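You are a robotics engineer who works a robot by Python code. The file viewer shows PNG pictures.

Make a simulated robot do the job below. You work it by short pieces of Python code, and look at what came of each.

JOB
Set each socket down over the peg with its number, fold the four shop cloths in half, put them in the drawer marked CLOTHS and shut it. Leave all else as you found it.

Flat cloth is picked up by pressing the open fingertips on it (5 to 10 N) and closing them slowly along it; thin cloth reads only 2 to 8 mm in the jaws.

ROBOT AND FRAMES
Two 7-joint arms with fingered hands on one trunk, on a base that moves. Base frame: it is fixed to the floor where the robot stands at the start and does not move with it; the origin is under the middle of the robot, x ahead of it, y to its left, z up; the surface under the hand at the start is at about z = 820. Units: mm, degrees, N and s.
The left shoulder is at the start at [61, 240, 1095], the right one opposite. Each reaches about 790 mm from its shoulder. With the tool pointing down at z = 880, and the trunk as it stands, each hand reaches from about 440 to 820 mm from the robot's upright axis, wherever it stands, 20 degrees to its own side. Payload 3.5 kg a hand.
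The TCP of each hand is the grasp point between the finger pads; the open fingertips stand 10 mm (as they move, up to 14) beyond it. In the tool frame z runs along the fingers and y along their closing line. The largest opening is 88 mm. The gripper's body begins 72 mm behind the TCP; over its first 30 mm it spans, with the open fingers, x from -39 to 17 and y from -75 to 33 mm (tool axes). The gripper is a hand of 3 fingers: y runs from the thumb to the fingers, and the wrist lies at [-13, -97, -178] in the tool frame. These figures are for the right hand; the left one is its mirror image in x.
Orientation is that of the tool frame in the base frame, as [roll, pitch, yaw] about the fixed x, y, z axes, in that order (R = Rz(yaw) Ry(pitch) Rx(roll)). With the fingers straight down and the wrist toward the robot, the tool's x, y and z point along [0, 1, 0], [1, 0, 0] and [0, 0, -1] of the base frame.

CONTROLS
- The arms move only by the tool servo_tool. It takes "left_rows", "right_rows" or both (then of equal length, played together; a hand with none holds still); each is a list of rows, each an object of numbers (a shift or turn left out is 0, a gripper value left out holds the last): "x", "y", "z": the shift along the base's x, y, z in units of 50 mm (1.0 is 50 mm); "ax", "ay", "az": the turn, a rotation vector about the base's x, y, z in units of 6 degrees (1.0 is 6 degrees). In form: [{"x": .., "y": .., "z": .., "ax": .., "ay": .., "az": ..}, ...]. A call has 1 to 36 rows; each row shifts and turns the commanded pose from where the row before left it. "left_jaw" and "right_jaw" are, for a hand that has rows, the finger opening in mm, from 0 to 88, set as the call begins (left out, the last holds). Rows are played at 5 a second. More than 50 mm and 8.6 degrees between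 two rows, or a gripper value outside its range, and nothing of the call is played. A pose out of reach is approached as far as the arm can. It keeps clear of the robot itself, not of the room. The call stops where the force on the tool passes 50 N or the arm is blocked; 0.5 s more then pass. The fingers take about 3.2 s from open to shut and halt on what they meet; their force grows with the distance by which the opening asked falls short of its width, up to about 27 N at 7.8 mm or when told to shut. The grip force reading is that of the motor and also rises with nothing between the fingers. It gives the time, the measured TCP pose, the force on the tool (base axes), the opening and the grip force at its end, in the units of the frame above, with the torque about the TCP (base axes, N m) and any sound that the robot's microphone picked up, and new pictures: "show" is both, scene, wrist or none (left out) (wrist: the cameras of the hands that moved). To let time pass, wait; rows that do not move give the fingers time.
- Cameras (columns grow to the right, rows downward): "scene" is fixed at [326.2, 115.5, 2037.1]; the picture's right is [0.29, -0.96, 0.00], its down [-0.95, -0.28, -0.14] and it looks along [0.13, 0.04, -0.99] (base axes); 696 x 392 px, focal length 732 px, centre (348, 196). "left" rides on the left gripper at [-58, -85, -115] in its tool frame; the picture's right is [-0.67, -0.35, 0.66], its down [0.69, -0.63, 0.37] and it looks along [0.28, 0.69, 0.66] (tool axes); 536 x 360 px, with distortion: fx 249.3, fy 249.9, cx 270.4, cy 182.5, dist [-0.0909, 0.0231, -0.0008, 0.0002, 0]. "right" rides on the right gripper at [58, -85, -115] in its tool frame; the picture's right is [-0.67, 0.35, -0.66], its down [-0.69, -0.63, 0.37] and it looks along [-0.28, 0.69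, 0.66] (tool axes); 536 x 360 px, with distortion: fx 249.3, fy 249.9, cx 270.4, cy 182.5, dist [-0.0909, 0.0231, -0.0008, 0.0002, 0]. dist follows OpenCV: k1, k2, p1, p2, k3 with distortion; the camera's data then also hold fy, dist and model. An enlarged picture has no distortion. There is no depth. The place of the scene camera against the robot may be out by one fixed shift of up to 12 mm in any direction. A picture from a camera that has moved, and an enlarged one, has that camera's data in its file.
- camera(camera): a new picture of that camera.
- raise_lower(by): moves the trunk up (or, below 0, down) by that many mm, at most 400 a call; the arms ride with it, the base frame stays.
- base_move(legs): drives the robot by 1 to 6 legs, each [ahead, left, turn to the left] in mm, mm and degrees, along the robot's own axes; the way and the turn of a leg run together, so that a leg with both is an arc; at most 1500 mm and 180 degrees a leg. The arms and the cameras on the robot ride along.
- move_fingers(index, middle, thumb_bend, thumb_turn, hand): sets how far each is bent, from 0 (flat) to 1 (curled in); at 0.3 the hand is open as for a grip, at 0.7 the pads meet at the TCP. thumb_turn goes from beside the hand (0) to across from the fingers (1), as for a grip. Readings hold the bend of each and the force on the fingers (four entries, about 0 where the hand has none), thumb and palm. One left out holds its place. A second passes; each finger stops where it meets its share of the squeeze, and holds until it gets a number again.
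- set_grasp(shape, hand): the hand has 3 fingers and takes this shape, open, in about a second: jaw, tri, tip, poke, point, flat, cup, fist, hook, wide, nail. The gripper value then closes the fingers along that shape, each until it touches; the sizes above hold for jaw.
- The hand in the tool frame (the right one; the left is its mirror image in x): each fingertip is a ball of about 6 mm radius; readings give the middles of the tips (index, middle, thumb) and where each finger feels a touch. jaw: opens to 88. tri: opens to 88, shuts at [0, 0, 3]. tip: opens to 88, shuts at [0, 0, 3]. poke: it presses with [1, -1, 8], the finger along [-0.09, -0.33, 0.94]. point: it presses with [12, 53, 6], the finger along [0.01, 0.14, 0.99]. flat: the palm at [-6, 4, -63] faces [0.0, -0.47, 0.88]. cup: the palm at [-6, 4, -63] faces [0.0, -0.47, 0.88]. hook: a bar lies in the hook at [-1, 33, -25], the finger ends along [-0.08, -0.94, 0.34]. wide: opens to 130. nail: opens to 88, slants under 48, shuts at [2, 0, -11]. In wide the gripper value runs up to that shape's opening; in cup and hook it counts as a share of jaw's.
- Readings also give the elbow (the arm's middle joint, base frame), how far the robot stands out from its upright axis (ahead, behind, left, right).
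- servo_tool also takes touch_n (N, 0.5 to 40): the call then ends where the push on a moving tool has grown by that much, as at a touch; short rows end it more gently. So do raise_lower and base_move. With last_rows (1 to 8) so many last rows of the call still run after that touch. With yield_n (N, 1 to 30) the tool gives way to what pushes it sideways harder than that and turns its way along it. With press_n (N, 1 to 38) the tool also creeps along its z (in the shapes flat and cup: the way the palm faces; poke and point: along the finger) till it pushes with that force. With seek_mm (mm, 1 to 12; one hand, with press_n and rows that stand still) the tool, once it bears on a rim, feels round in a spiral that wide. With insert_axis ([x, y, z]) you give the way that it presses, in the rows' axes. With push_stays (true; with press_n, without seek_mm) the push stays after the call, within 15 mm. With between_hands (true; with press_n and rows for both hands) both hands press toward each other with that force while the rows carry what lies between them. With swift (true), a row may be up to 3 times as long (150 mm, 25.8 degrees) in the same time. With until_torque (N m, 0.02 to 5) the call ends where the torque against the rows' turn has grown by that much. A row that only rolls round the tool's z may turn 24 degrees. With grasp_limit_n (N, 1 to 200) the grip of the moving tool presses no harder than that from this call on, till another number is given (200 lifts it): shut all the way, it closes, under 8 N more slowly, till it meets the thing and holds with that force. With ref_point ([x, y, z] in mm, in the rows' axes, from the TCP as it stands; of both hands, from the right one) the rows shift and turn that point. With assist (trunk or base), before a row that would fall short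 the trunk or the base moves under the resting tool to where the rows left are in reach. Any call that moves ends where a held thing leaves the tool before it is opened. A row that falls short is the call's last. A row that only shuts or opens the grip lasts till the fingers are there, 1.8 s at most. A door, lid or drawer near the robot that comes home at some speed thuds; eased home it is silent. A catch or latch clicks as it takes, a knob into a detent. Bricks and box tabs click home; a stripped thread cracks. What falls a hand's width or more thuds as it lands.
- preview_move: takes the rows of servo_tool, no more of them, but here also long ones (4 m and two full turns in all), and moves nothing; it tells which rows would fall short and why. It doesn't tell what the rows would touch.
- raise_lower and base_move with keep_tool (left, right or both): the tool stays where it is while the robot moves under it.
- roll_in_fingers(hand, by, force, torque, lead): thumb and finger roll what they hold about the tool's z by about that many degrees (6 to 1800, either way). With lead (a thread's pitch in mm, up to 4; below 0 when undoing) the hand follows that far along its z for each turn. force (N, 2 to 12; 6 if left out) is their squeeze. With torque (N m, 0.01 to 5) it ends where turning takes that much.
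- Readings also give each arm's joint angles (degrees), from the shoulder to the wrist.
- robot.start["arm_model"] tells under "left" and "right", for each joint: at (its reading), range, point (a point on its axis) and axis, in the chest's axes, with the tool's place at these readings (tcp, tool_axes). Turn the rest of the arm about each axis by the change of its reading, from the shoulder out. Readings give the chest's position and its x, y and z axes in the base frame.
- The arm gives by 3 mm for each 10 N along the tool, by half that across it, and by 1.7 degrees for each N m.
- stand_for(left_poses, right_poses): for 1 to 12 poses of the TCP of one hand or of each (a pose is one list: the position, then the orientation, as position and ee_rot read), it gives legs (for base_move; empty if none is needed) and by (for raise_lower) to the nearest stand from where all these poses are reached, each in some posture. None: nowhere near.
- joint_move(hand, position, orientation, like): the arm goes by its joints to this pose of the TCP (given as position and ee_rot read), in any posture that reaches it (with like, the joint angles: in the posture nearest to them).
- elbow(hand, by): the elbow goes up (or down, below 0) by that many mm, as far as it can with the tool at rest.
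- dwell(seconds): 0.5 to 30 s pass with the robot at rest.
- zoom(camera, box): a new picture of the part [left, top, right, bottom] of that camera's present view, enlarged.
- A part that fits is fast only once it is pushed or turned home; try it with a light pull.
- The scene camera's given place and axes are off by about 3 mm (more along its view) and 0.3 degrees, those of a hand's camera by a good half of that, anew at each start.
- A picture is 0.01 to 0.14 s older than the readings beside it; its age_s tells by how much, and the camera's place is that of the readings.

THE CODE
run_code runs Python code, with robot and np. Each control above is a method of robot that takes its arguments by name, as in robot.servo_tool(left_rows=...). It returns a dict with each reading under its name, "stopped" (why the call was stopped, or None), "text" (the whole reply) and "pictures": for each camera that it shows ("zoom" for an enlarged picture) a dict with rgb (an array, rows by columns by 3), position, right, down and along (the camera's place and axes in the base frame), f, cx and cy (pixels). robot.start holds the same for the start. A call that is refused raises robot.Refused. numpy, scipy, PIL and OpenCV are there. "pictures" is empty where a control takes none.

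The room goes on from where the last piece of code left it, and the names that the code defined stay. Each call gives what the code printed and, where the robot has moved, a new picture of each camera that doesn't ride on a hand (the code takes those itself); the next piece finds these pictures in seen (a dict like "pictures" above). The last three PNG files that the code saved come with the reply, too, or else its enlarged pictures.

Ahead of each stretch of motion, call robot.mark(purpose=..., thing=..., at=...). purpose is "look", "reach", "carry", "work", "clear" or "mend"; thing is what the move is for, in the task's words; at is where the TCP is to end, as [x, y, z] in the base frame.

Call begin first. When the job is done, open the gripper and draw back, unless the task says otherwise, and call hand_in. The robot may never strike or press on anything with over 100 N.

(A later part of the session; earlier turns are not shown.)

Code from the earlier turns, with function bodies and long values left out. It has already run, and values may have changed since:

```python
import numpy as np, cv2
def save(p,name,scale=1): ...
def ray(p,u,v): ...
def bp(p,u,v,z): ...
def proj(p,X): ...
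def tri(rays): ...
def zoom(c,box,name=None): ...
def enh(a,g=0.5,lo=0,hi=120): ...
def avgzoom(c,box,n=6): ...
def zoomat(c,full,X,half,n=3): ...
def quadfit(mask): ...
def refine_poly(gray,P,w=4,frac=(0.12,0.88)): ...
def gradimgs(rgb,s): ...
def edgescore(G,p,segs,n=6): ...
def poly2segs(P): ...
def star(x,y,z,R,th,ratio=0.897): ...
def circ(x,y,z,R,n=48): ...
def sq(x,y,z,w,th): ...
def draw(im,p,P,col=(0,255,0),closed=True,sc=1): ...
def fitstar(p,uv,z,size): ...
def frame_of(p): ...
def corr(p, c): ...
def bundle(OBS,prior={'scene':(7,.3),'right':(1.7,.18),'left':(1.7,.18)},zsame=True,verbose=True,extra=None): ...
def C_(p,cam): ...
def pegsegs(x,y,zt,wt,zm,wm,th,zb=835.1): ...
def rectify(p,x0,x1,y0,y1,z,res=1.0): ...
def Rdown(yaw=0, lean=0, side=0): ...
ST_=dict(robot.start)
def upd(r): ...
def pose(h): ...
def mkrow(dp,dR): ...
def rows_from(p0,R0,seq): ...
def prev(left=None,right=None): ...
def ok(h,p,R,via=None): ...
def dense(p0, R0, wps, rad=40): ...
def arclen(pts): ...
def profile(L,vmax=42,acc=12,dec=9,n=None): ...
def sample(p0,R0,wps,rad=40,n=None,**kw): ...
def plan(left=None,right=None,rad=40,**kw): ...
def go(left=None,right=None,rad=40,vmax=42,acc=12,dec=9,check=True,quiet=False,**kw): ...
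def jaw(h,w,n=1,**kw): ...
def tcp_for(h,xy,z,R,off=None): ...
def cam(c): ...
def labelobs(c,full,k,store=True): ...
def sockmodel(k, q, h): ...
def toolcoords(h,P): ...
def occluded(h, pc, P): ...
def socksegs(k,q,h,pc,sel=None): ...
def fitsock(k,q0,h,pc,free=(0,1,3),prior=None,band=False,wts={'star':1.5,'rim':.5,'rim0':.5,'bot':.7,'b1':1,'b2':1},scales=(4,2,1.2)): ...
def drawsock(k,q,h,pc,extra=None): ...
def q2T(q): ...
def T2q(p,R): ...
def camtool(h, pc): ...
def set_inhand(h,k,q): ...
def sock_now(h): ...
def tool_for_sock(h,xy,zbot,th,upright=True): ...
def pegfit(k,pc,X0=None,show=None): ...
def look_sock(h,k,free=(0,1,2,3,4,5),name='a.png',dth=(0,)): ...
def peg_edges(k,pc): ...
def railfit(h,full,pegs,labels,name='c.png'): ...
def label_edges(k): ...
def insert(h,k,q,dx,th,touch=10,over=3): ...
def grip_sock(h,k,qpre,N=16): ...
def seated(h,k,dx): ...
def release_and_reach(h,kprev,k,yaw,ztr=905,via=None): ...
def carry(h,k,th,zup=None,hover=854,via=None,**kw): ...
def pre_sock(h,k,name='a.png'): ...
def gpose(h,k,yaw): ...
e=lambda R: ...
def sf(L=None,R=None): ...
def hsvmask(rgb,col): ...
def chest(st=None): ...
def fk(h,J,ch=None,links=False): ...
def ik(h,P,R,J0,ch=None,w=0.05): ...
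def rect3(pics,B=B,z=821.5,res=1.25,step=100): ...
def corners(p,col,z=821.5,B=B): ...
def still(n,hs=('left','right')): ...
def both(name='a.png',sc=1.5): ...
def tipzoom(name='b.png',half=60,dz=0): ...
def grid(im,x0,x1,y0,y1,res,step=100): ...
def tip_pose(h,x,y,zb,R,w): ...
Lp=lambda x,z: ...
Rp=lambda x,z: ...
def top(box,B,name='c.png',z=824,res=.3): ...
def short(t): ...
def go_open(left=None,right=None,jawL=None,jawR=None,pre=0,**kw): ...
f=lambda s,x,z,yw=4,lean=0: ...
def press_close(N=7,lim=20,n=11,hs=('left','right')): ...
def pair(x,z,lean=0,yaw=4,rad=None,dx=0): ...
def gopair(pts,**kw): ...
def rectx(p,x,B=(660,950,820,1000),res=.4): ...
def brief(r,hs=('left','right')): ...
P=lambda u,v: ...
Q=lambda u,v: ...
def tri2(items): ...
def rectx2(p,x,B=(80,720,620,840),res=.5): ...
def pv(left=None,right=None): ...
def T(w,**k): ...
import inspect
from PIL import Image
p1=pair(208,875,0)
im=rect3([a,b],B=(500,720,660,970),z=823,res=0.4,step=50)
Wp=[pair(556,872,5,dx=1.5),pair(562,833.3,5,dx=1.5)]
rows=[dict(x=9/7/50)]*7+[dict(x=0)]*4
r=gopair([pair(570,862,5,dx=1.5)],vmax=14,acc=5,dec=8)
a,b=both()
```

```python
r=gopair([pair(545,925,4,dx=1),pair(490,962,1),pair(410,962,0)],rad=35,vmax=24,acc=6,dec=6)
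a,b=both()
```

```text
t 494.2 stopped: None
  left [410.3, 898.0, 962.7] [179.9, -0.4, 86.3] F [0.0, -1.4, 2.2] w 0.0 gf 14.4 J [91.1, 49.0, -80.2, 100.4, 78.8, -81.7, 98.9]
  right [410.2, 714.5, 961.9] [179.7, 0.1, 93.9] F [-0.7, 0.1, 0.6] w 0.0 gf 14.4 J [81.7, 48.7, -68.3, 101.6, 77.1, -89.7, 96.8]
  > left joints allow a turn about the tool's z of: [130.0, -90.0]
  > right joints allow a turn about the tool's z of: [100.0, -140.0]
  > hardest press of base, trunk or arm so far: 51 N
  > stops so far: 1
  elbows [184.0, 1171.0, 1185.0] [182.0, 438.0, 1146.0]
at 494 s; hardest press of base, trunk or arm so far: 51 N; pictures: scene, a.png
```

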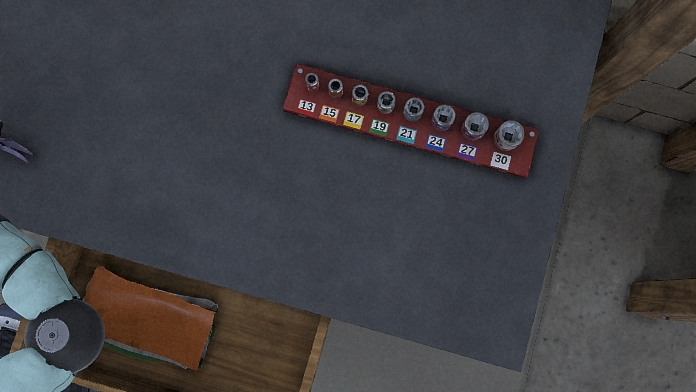

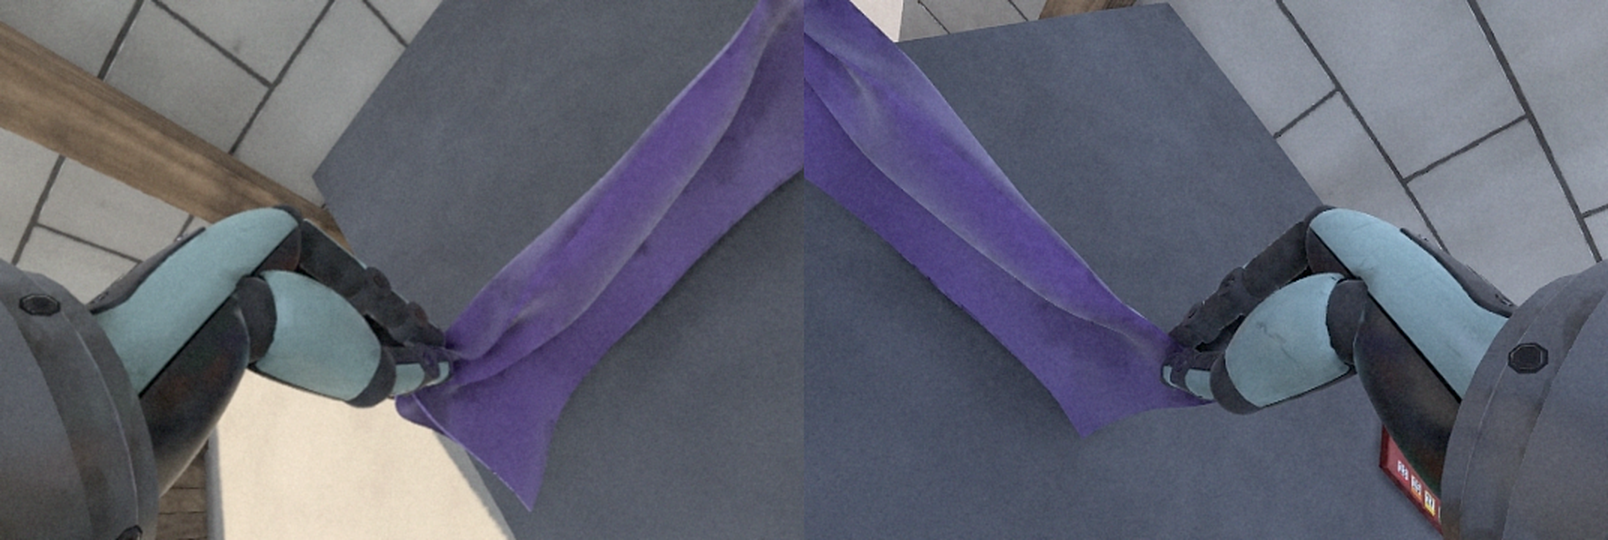

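```python
r=upd(robot.base_move(legs=[[-34,-304,-0.3]])); brief(r); print(r['robot x, y, heading'])
a,b=both()
z=avgzoom('scene',[20,120,260,280],3)
Image.fromarray(enh(z['rgb'],.7,0,200)).resize((1392,784),Image.LANCZOS).save('s.png')
```

```text
t 497.4 stopped: None
  left [378.4, 590.8, 962.3] [179.9, -0.5, 86.1] F [-0.1, -1.2, 0.3] w 0.0 gf 13.9 J [91.0, 48.9, -80.2, 100.3, 78.7, -81.7, 98.9]
  right [377.4, 407.5, 961.3] [179.7, 0.1, 93.6] F [-1.5, 0.5, 1.5] w 0.0 gf 13.9 J [81.6, 48.8, -68.3, 101.6, 77.0, -89.6, 96.8]
  > hardest press of base, trunk or arm so far: 51 N
  > stops so far: 1
  elbows [153.0, 865.0, 1185.0] [148.0, 133.0, 1146.0]
[-193.4, 506.6, 0.0]
at 498 s; hardest press of base, trunk or arm so far: 51 N; pictures: scene, a.png, s.png
```

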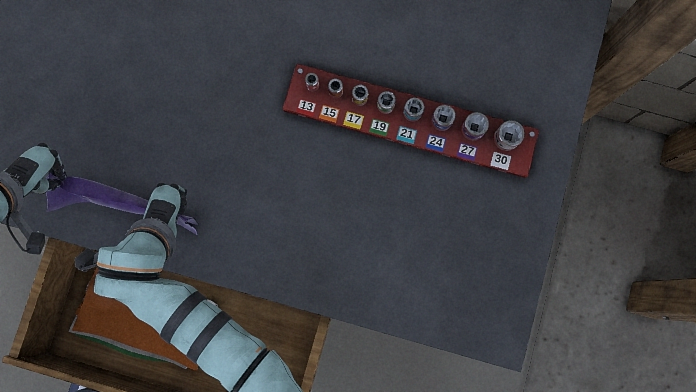

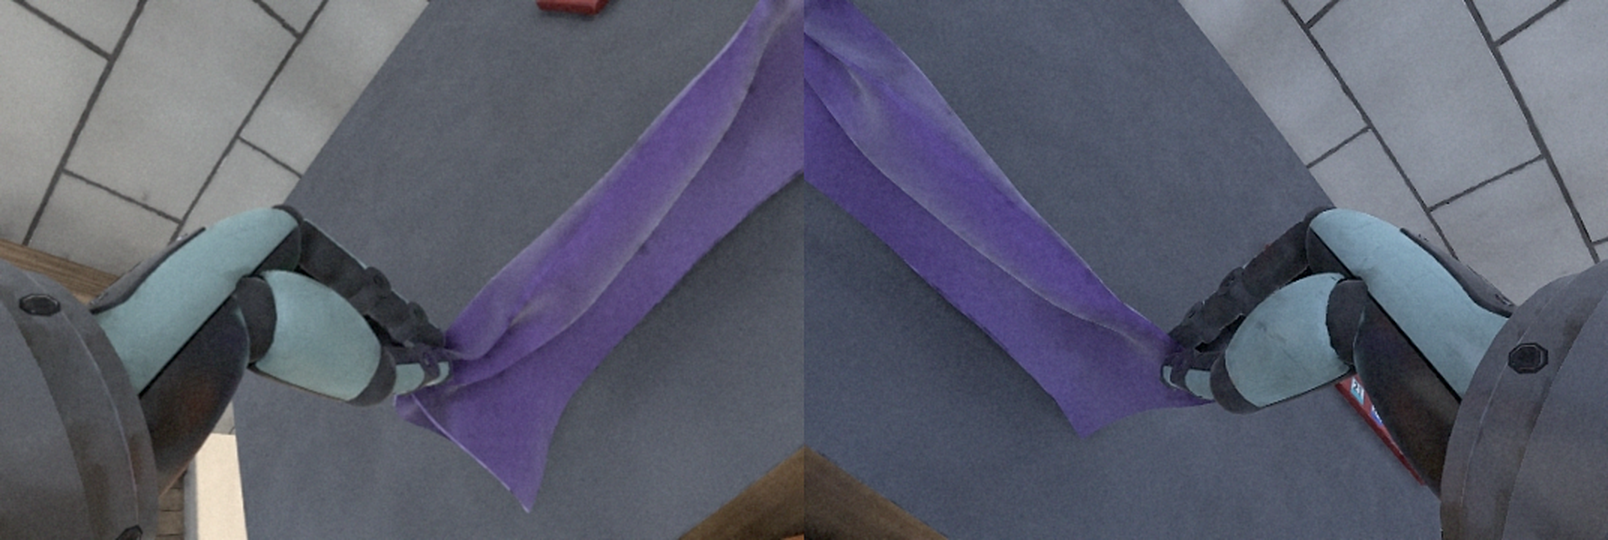

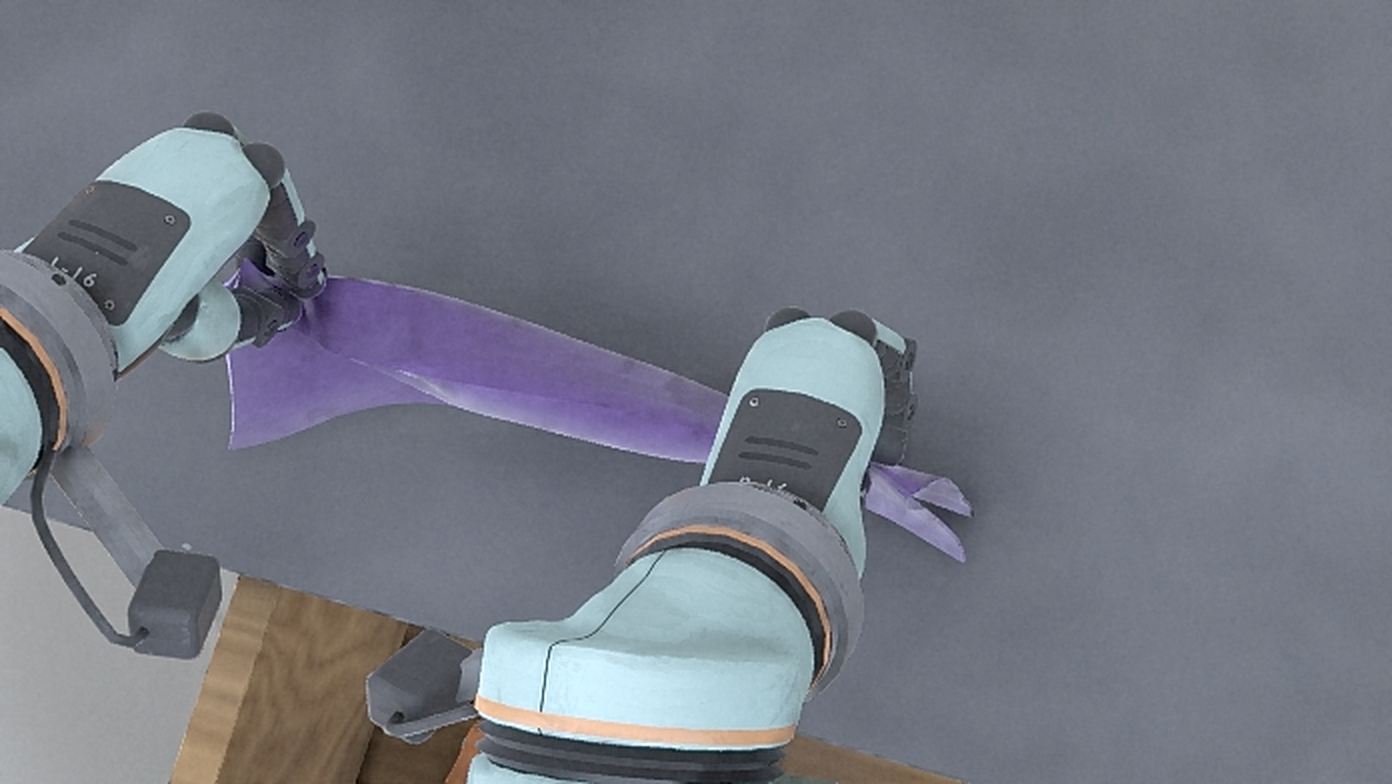

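```python
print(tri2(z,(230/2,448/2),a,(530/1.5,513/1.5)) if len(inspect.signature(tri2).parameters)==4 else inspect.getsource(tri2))
for zz in (850,865,880): print(zz,np.round(bp(b,(1080-804)/1.5,437/1.5,zz)))
zl=avgzoom('left',[230,200,420,360],3); zr=avgzoom('right',[130,180,320,340],3)
Image.fromarray(enh(np.hstack([zl['rgb'],zr['rgb']]),.6,0,200)).resize((1608,540),Image.LANCZOS).save('a.png')
```

```text
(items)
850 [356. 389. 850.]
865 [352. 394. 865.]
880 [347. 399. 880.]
at 498 s; hardest press of base, trunk or arm so far: 51 N; pictures: a.png
```

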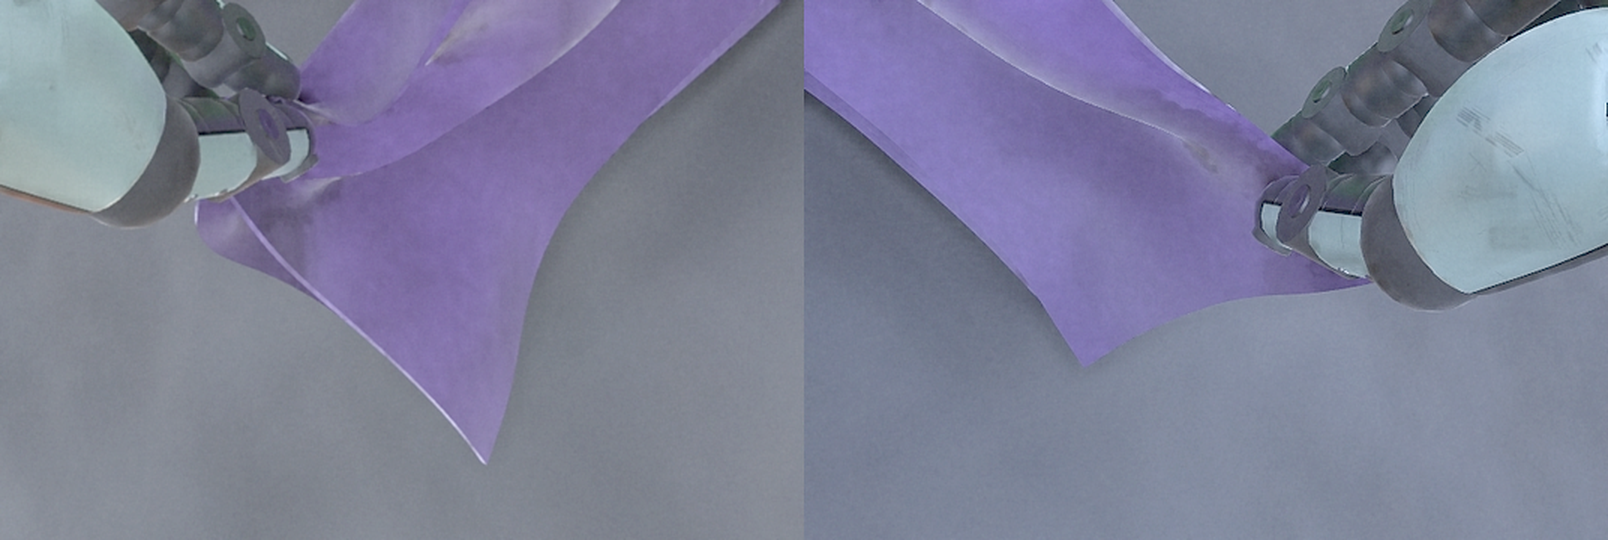

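```python
print(tri2([(z,(230/2,448/2)),(a,(530/1.5,513/1.5))]))
# mid hem from the two hand cameras: project candidate hem lines
for zz in (850,860,870,880):
    print(zz,[np.round(bp(a,u/1.5,v/1.5,zz))[:2] for u,v in((600,360),(700,260),(790,180))],[np.round(bp(b,(u-804)/1.5,v/1.5,zz))[:2] for u,v in((830,205),(930,285),(1020,365))])
```

```text
(array([320.2, 614.9, 889.3]), [4.3, 4.3])
850 [array([364., 551.]), array([367., 476.]), array([364., 419.])] [array([359., 567.]), array([364., 508.]), array([365., 443.])]
860 [array([361., 550.]), array([363., 478.]), array([361., 424.])] [array([356., 563.]), array([361., 506.]), array([361., 444.])]
870 [array([358., 550.]), array([360., 481.]), array([358., 430.])] [array([353., 558.]), array([357., 504.]), array([358., 445.])]
880 [array([354., 549.]), array([356., 484.]), array([354., 435.])] [array([350., 553.]), array([354., 502.]), array([355., 446.])]
at 498 s; hardest press of base, trunk or arm so far: 51 N; pictures: none, as the robot has not moved
```

```python
yl,yr=564,380
W1=[pair(240,958,0),pair(178,880,-5),pair(144,812,-8,dx=-3)]
W2=[pair(143,786,-8,dx=-3),pair(183,771,-10,dx=-1),pair(211,743,-11),pair(221,722,-12)]
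print(pv([p[0] for p in W1+W2],[p[1] for p in W1+W2]))
r=gopair(W1,rad=45,vmax=28,acc=7,dec=5)
def look():
    global a,b,z
    a=cam('left');b=cam('right')
    z=avgzoom('scene',[0,200,340,392],3)
    Image.fromarray(enh(z['rgb'],.7,0,200)).resize((1360,768),Image.LANCZOS).save('s.png')
    Image.fromarray(enh(np.hstack([a['rgb'],b['rgb']]),.55,0,200)).resize((1608,540),Image.LANCZOS).save('a.png')
look()
```

```text
every row is in reach
t 501.3 stopped: None
  left [146.8, 565.2, 811.7] [-172.4, 0.2, 86.1] F [-0.5, 0.3, 2.9] w 0.0 gf 14.0 J [78.0, 39.3, -98.3, 130.3, 63.9, -102.3, 145.6]
  right [140.6, 380.7, 811.3] [-172.3, -0.2, 94.1] F [-0.3, 0.0, 1.5] w 0.0 gf 14.1 J [58.9, 53.7, -84.3, 137.7, 57.0, -104.2, 130.4]
  > left joints allow a turn about the tool's z of: [210.0, -20.0]
  > right joints allow a turn about the tool's z of: [20.0, -70.0]
  > hardest press of base, trunk or arm so far: 51 N
  > stops so far: 1
  elbows [153.0, 844.0, 1095.0] [87.0, 80.0, 1054.0]
at 502 s; hardest press of base, trunk or arm so far: 51 N; pictures: scene, s.png, a.png
```

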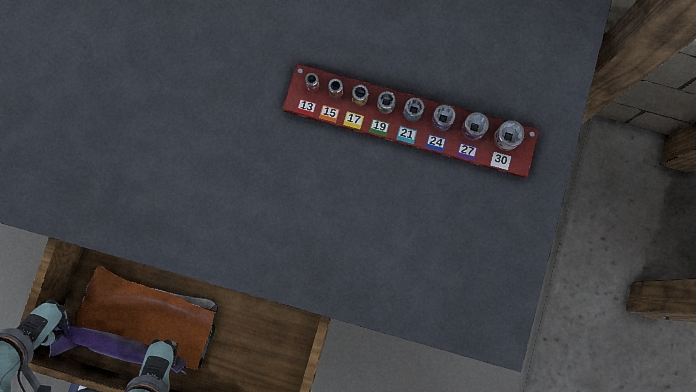

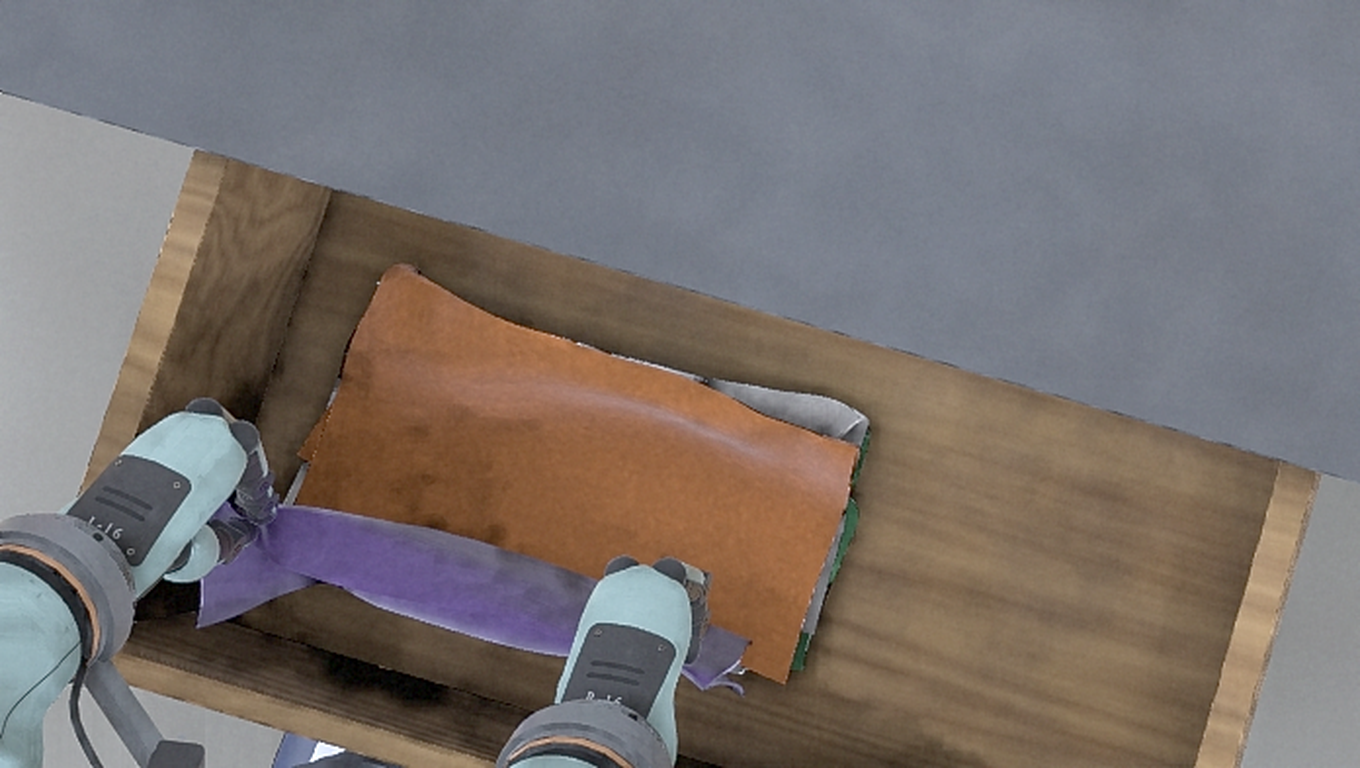

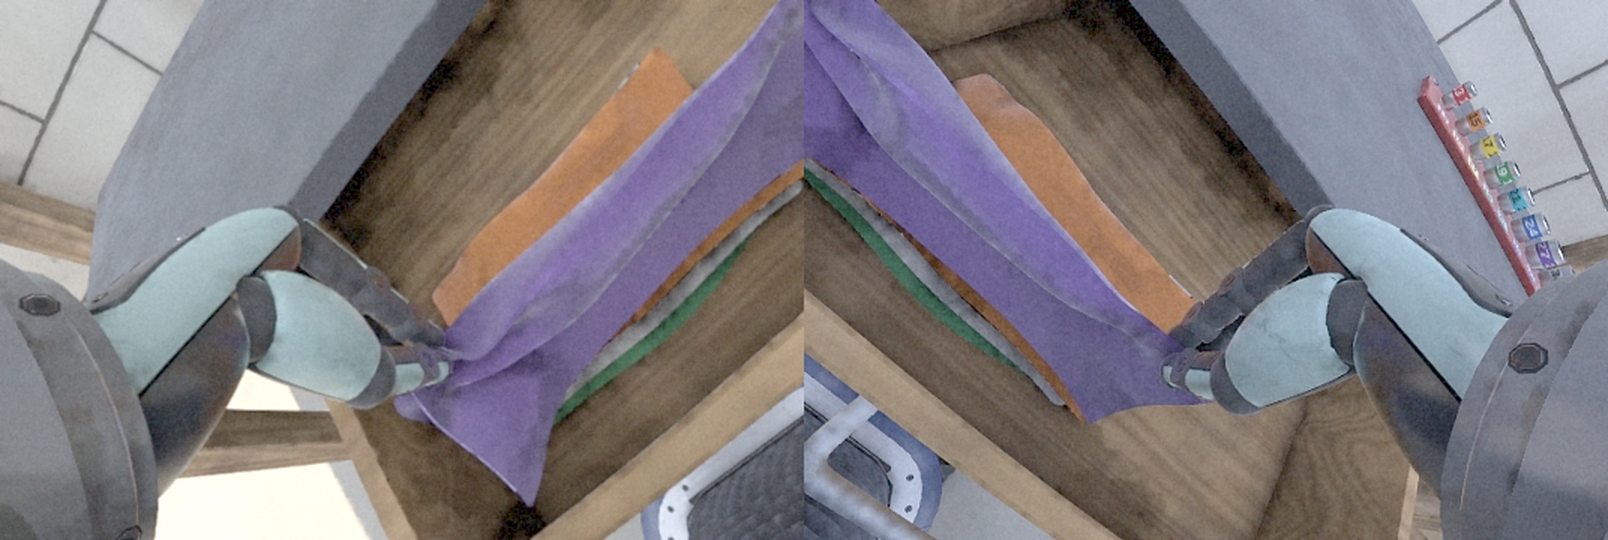

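```python
W2=[pair(139,785,-8,dx=-3),pair(181,771,-10,dx=-1),pair(211,743,-11),pair(222,722,-12)]
r=gopair(W2,rad=20,vmax=14,acc=5,dec=4)
look()
```

```text
t 505.2 stopped: None
  left [221.9, 563.4, 722.5] [-167.9, 0.0, 85.9] F [-0.3, -0.5, 0.9] w 0.0 gf 13.8 J [71.7, 34.9, -97.9, 103.3, 56.3, -77.7, 121.4]
  right [222.2, 380.7, 720.6] [-167.9, 0.3, 94.1] F [-1.5, 0.2, 1.5] w 0.0 gf 14.3 J [59.0, 46.5, -86.3, 108.7, 51.7, -78.4, 109.6]
  > left joints allow a turn about the tool's z of: [170.0, -50.0]
  > right joints allow a turn about the tool's z of: [50.0, -50.0]
  > hardest press of base, trunk or arm so far: 51 N
  > stops so far: 1
  elbows [144.0, 832.0, 1056.0] [99.0, 110.0, 1032.0]
at 505 s; hardest press of base, trunk or arm so far: 51 N; pictures: scene, s.png, a.png
```

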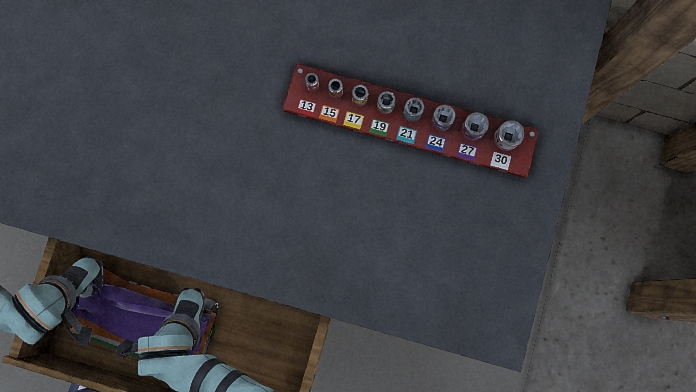

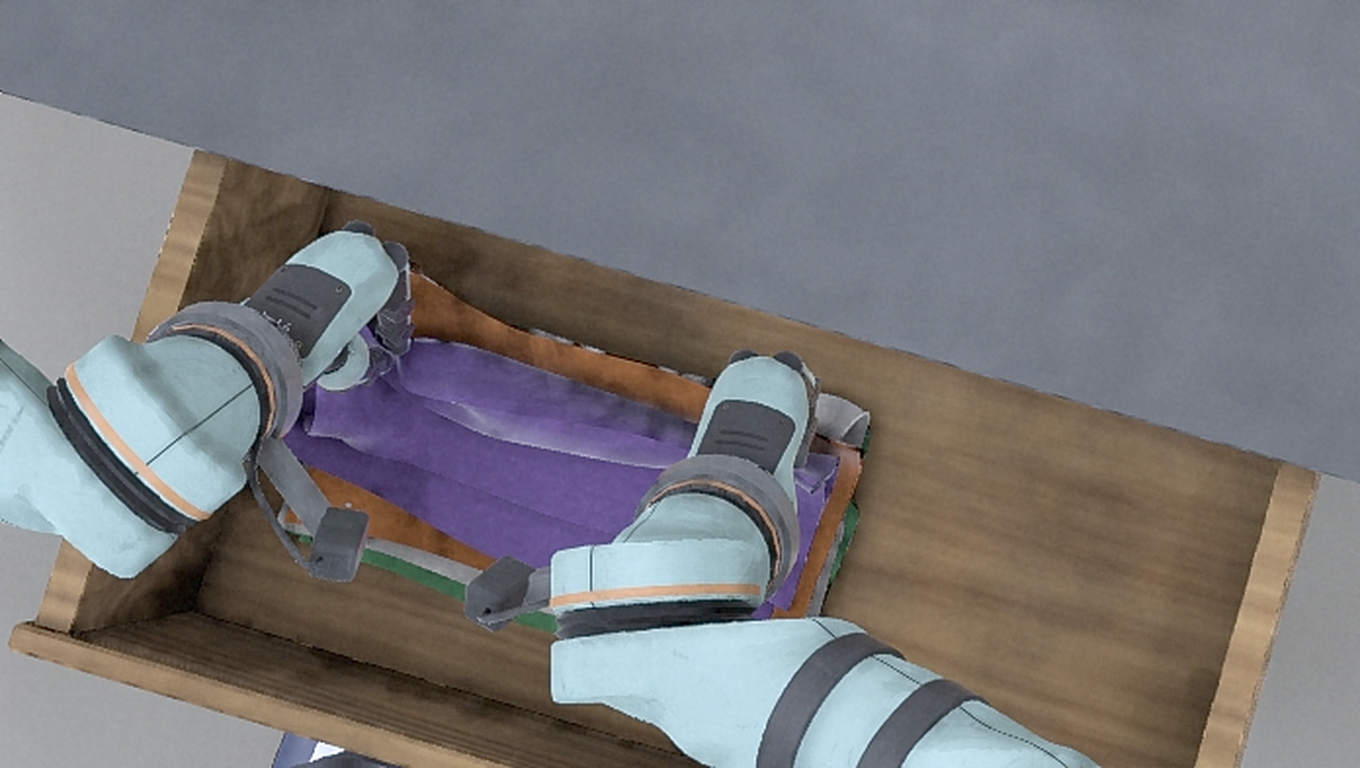

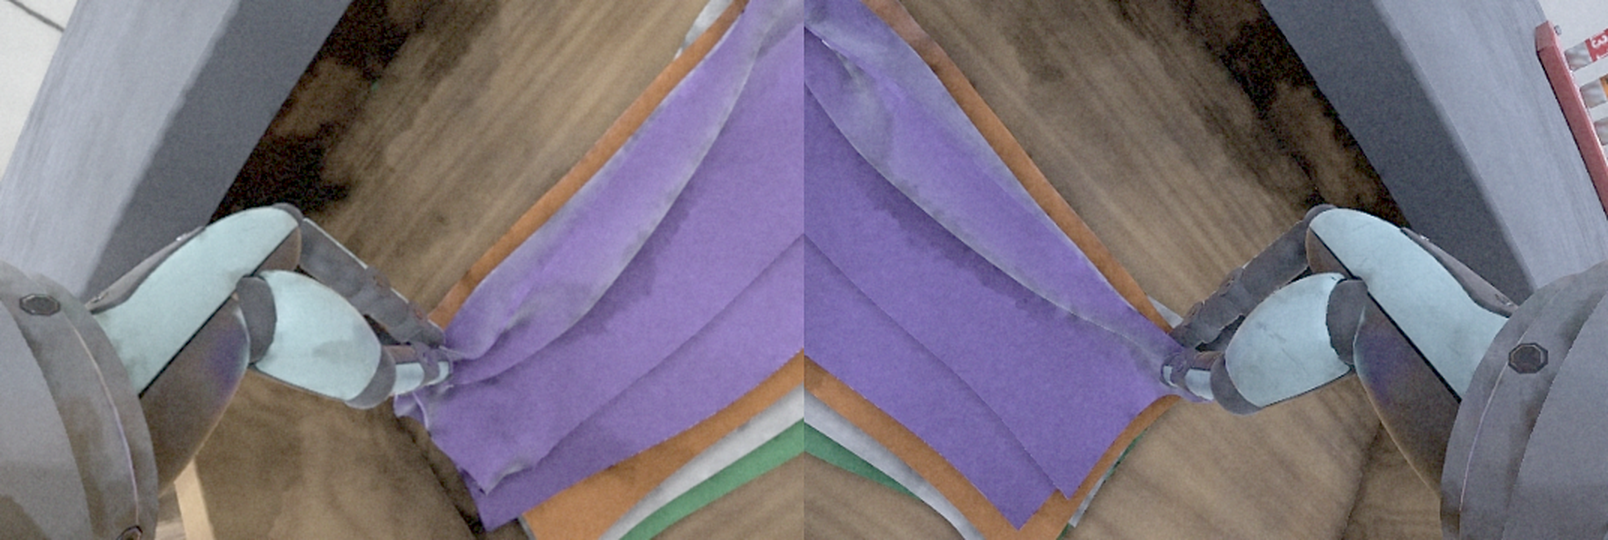

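```python
k=696/1360
# foremost finger point in the earlier picture (TCP 202,z835, lean 0, jaws 40), same camera
for zz in (860,875,890): print(zz,np.round(bp(z,283*k,246*k,zz)),np.round(bp(z,740*k,388*k,zz)))
print('flap edge',[np.round(bp(z,u*k,v*k,712)) for u,v in((430,408),(500,440),(640,465))])
print('far ridge',[np.round(bp(z,u*k,v*k,715)) for u,v in((440,340),(550,375),(690,422))])
print('top hem',[np.round(bp(z,u*k,v*k,697)) for u,v in((312,432),(450,485),(570,540),(780,610))])
print('low hem',[np.round(bp(z,u*k,v*k,692)) for u,v in((288,445),(400,508),(500,557))])
for zz in (700,712,724):
    print(zz,'flap',[np.round(bp(a,u/1.5,v/1.5,zz))[:2] for u,v in((580,315),(650,235),(720,130))],[np.round(bp(b,(u-804)/1.5,v/1.5,zz))[:2] for u,v in((860,170),(950,245),(1050,305))])
print(ST_.keys())
```

```text
860 [255. 558. 860.] [254. 364. 860.]
875 [256. 553. 875.] [255. 361. 875.]
890 [257. 547. 890.] [256. 358. 890.]
flap edge [array([196., 526., 712.]), array([192., 491., 712.]), array([199., 428., 712.])]
far ridge [array([227., 531., 715.]), array([226., 478., 715.]), array([224., 412., 715.])]
top hem [array([169., 579., 697.]), array([165., 511., 697.]), array([157., 451., 697.]), array([155., 350., 697.])]
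low hem [array([160., 589., 692.]), array([148., 531., 692.]), array([140., 480., 692.])]
700 flap [array([191., 511.]), array([194., 473.]), array([202., 429.])] [array([186., 506.]), array([189., 469.]), array([199., 430.])]
712 flap [array([189., 511.]), array([191., 476.]), array([199., 435.])] [array([183., 500.]), array([187., 467.]), array([196., 430.])]
724 flap [array([186., 511.]), array([188., 478.]), array([195., 441.])] [array([181., 495.]), array([184., 464.]), array([193., 431.])]
dict_keys(['stopped', 'text', 'time', 'left_position', 'left_ee_rot', 'left_contact_force', 'left_wrist_torque', 'left_grip_width', 'left_finger_force', 'left_shape', 'left_bend', 'left_finger forces', 'left_fingertips', 'left_joint angles', 'left_elbow', 'right_position', 'right_ee_rot', 'right_contact_force', 'right_wrist_torque', 'right_grip_width', 'right_finger_force', 'right_shape', 'right_bend', 'right_finger forces', 'right_fingertips', 'right_joint angles', 'right_elbow', 'trunk travel left (down, up)', 'robot x, y, heading', 'stands out', 'chest position', 'chest axes', 'pictures', 'arm_model', "right joints allow a turn about the tool's z of", 'left_mean force', 'right_mean force', 'right_touch', "left joints allow a turn about the tool's z of", 'left_touch', 'stopped in row 1 (right hand)', 'stopped in row 1 (left hand)', 'stopped in row 3 (left hand)', 'the left forearm leant on something, up to 52 N', 'hardest press of base, trunk or arm so far', 'stops so far', 'stopped in row 19 (left hand)', 'the right forearm leant on something, up to 9 N'])
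at 505 s; hardest press of base, trunk or arm so far: 51 N; pictures: none, as the robot has not moved
```

```python
robot.mark(purpose='clear',thing='purple shop cloth',at=[224,472,835])
r=gopair([pair(238,719,-2)],vmax=2.6,acc=2,dec=2,left_jaw=26,right_jaw=26,touch_n=12)
look()
```

```text
t 510.4 stopped: None
  left [237.5, 563.9, 718.0] [-177.8, -0.1, 86.0] F [0.0, -0.3, 1.6] w 25.4 gf 0.1 J [68.9, 34.1, -99.1, 103.4, 43.4, -81.1, 128.7]
  right [237.0, 380.3, 718.5] [-177.7, 0.0, 94.1] F [-0.7, 0.3, 1.3] w 27.7 gf 0.1 J [54.8, 46.3, -85.6, 109.4, 37.1, -78.7, 114.4]
  > left joints allow a turn about the tool's z of: [250.0, -80.0]
  > right joints allow a turn about the tool's z of: [90.0, -340.0]
  > hardest press of base, trunk or arm so far: 51 N
  > stops so far: 1
  elbows [137.0, 833.0, 1042.0] [86.0, 105.0, 1018.0]
at 510 s; hardest press of base, trunk or arm so far: 51 N; pictures: scene, s.png, a.png
```

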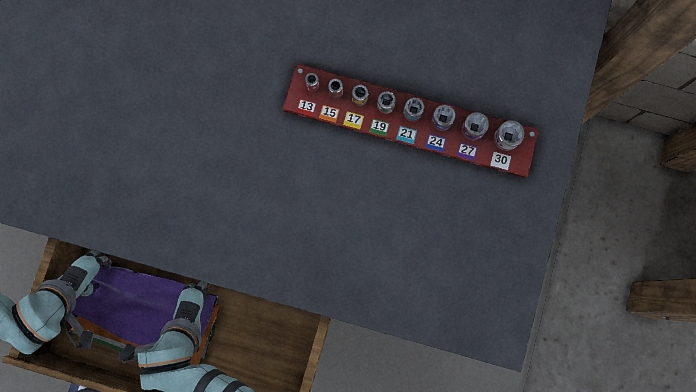

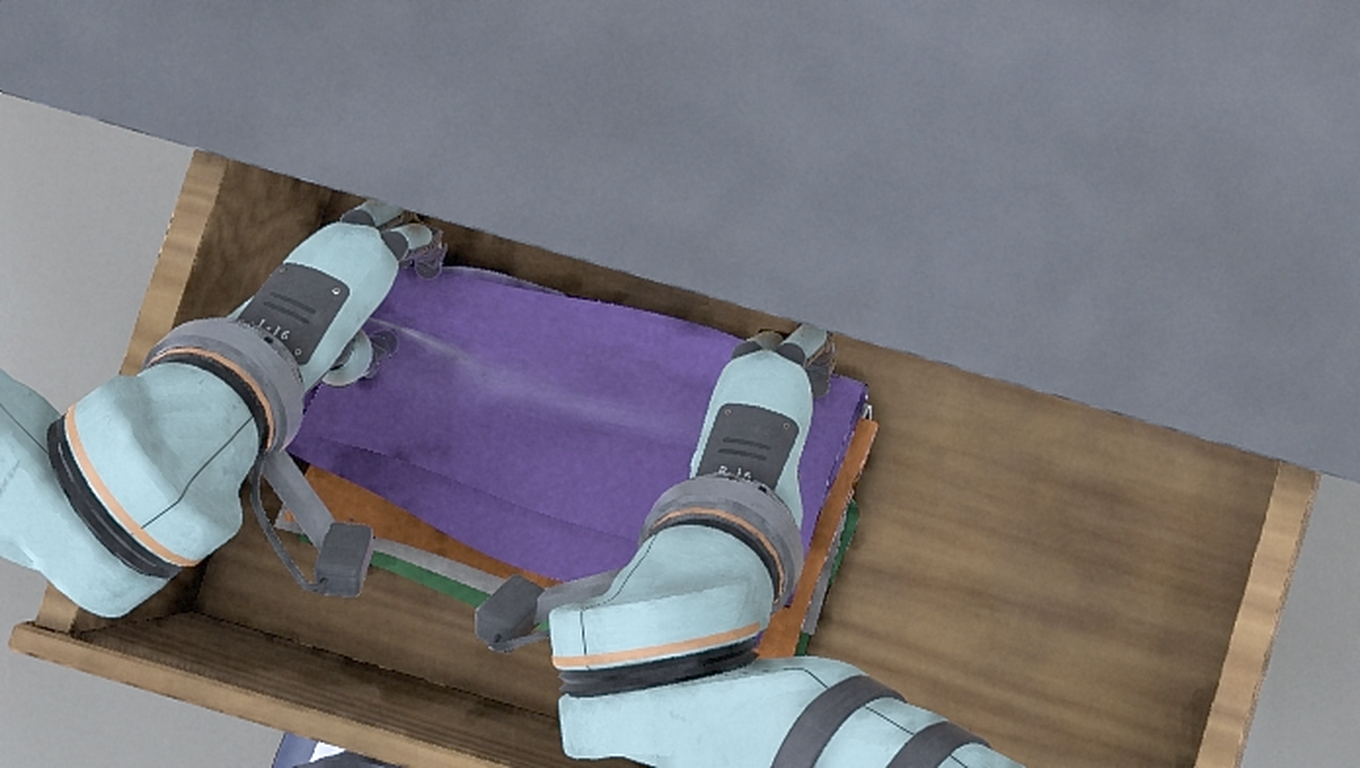

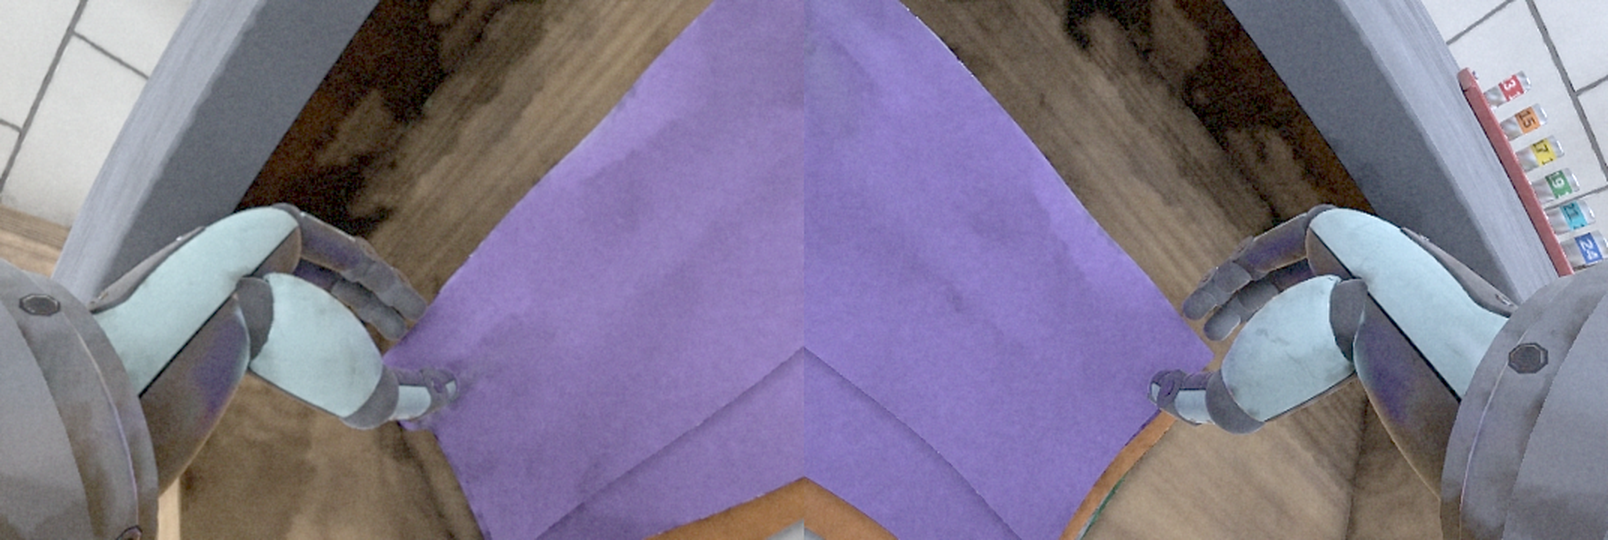

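```python
L=[pair(229,738,-3)[0],pair(216,775,-3)[0],((212,570,835),Rdown(-4,0)),((215,660,890),Rdown(-6,8))]
Rr=[pair(229,738,-3)[1],pair(216,775,-3)[1],((208,382,828),Rdown(3,3)),((190,386,862),Rdown(1,18))]
r=go(left=L,right=Rr,rad=20,vmax=22,acc=5,dec=7,touch_n=None) if False else go(left=L,right=Rr,rad=20,vmax=22,acc=5,dec=7)
robot.mark(purpose='reach',thing='handle of the drawer marked CLOTHS',at=[25,392,710])
r=upd(robot.base_move(legs=[[-200,0,0]])); brief(r); print(r['robot x, y, heading'])
look()
```

```text
t 513.8 stopped: None
  left [215.0, 660.3, 890.1] [172.1, 0.1, 83.8] F [0.9, -0.4, 1.9] w 25.4 gf 0.2 J [78.8, 66.2, -94.5, 141.1, 46.7, -90.8, 130.0]
  right [190.9, 386.0, 861.8] [162.1, -0.4, 90.8] F [-1.1, 0.8, 0.1] w 27.7 gf 0.1 J [53.4, 50.7, -82.0, 140.8, 36.5, -120.7, 138.5]
  > left joints allow a turn about the tool's z of: [80.0, -30.0]
  > right joints allow a turn about the tool's z of: [70.0, -210.0]
  > hardest press of base, trunk or arm so far: 51 N
  > stops so far: 1
  elbows [92.0, 954.0, 1159.0] [75.0, 86.0, 1027.0]
t 515.9 stopped: None
  left [13.6, 660.7, 890.9] [172.0, 0.1, 84.0] F [0.3, -2.3, 0.4] w 25.4 gf 0.0 J [78.8, 66.2, -94.5, 141.2, 46.7, -90.8, 130.1]
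  right [-10.4, 386.7, 863.0] [162.0, -0.4, 90.9] F [-1.7, -0.7, 2.3] w 27.7 gf 0.0 J [53.3, 50.6, -81.9, 140.9, 36.6, -121.0, 138.5]
  > hardest press of base, trunk or arm so far: 51 N
  > stops so far: 1
  elbows [-108.0, 954.0, 1159.0] [-123.0, 86.0, 1026.0]
[-390.5, 502.5, 0.0]
at 516 s; hardest press of base, trunk or arm so far: 51 N; pictures: scene, s.png, a.png
```

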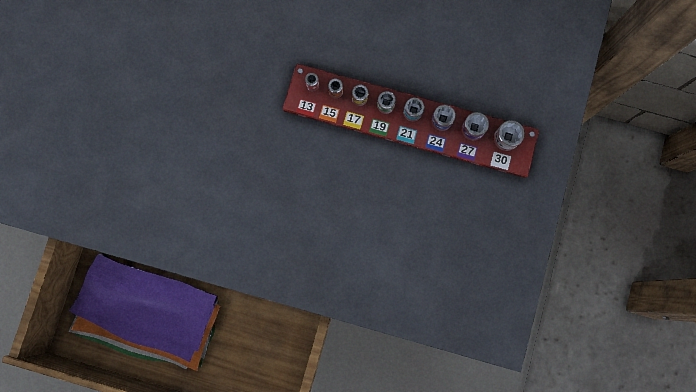

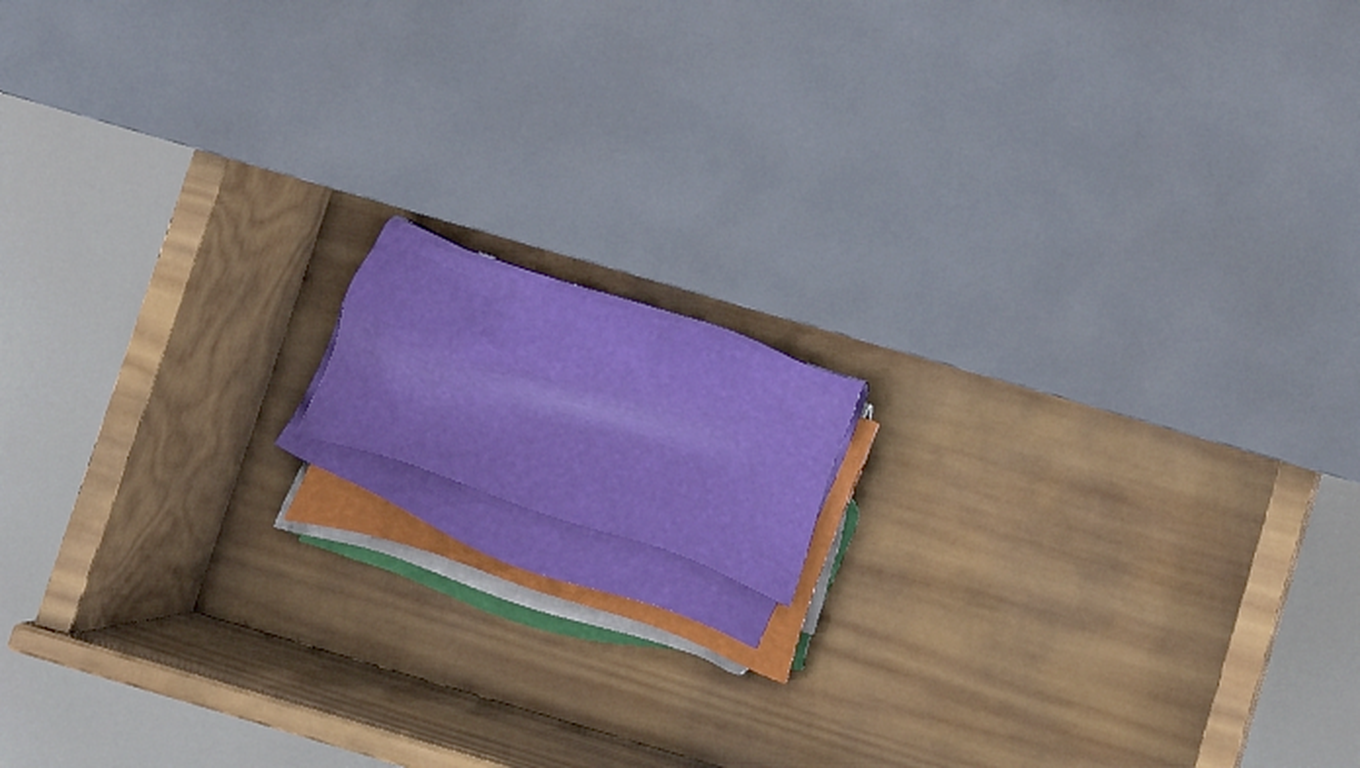

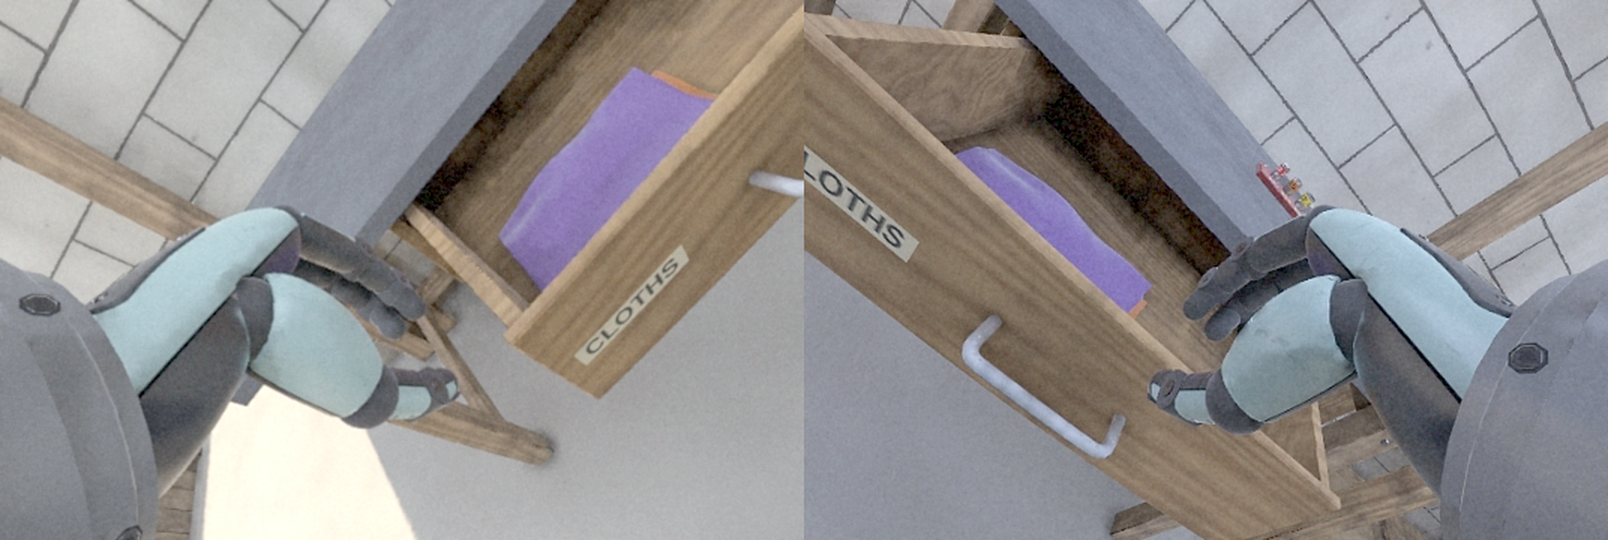

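```python
for u,v in((968,352),(1030,405),(1103,453),(995,321),(1119,420)):
    print(np.round(bp(b,(u-804)/1.5,v/1.5,711),1))
print(tri2([(a,(752/1.5,179/1.5)),(b,((996-804)/1.5,320/1.5))]))
Rh=Rdown(0.8,45)
Wh=[((-22,389,790),Rdown(0.8,38)),((-8,391,742),Rh),((25,392,710),Rh),((150,394,710),Rh),((270,396,710),Rh),((235,396,742),Rh),((150,390,800),Rdown(0.8,35))]
t=robot.preview_move(**plan(None,Wh,20,vmax=48,acc=48,dec=48)); print(t['text'][:900])
```

```text
[ 27.7 450.5 711. ]
[ 25.1 397.8 711. ]
[ 29.1 334.4 711. ]
[ 59.6 452.9 711. ]
[ 60.5 332.8 711. ]
(array([ 60.5, 452.8, 711.7]), [0.2, 0.2])
every row is in reach
right fingertips at the last pose, as now bent (base frame): [[169.0, 395.0, 807.0], [169.0, 381.0, 807.0], [137.0, 389.0, 786.0]]
at 516 s; hardest press of base, trunk or arm so far: 51 N; pictures: scene
```

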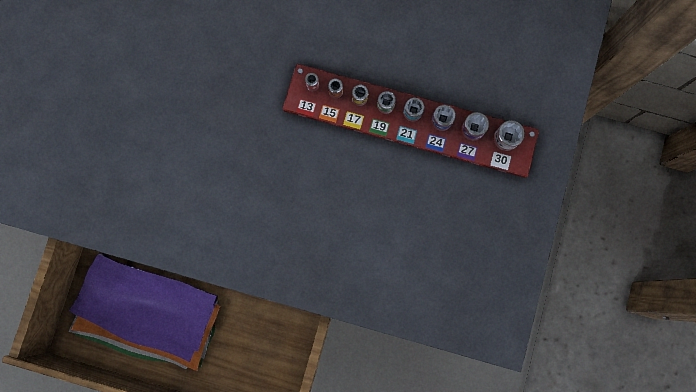

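```python
r=go(right=[((-14,389,790),Rdown(0.8,36)),((-4,391,740),Rh),((27,392,709),Rh)],rad=25,vmax=26,acc=8,dec=5,right_jaw=32)
b=cam('right'); Image.fromarray(enh(b['rgb'],.7,0,220)).resize((1072,720),Image.LANCZOS).save('a.png')
```

```text
t 518.6 stopped: None
  right [28.1, 392.2, 707.8] [135.0, 0.1, 90.7] F [-0.5, -0.2, 0.9] w 33.3 gf 0.1 J [38.8, 33.9, -96.5, 95.6, -18.9, -106.0, 153.3]
  > right joints allow a turn about the tool's z of: [80.0, -150.0]
  > hardest press of base, trunk or arm so far: 51 N
  > stops so far: 1
  elbows [-108.0, 954.0, 1159.0] [-173.0, 141.0, 931.0]
at 519 s; hardest press of base, trunk or arm so far: 51 N; pictures: scene, a.png
```

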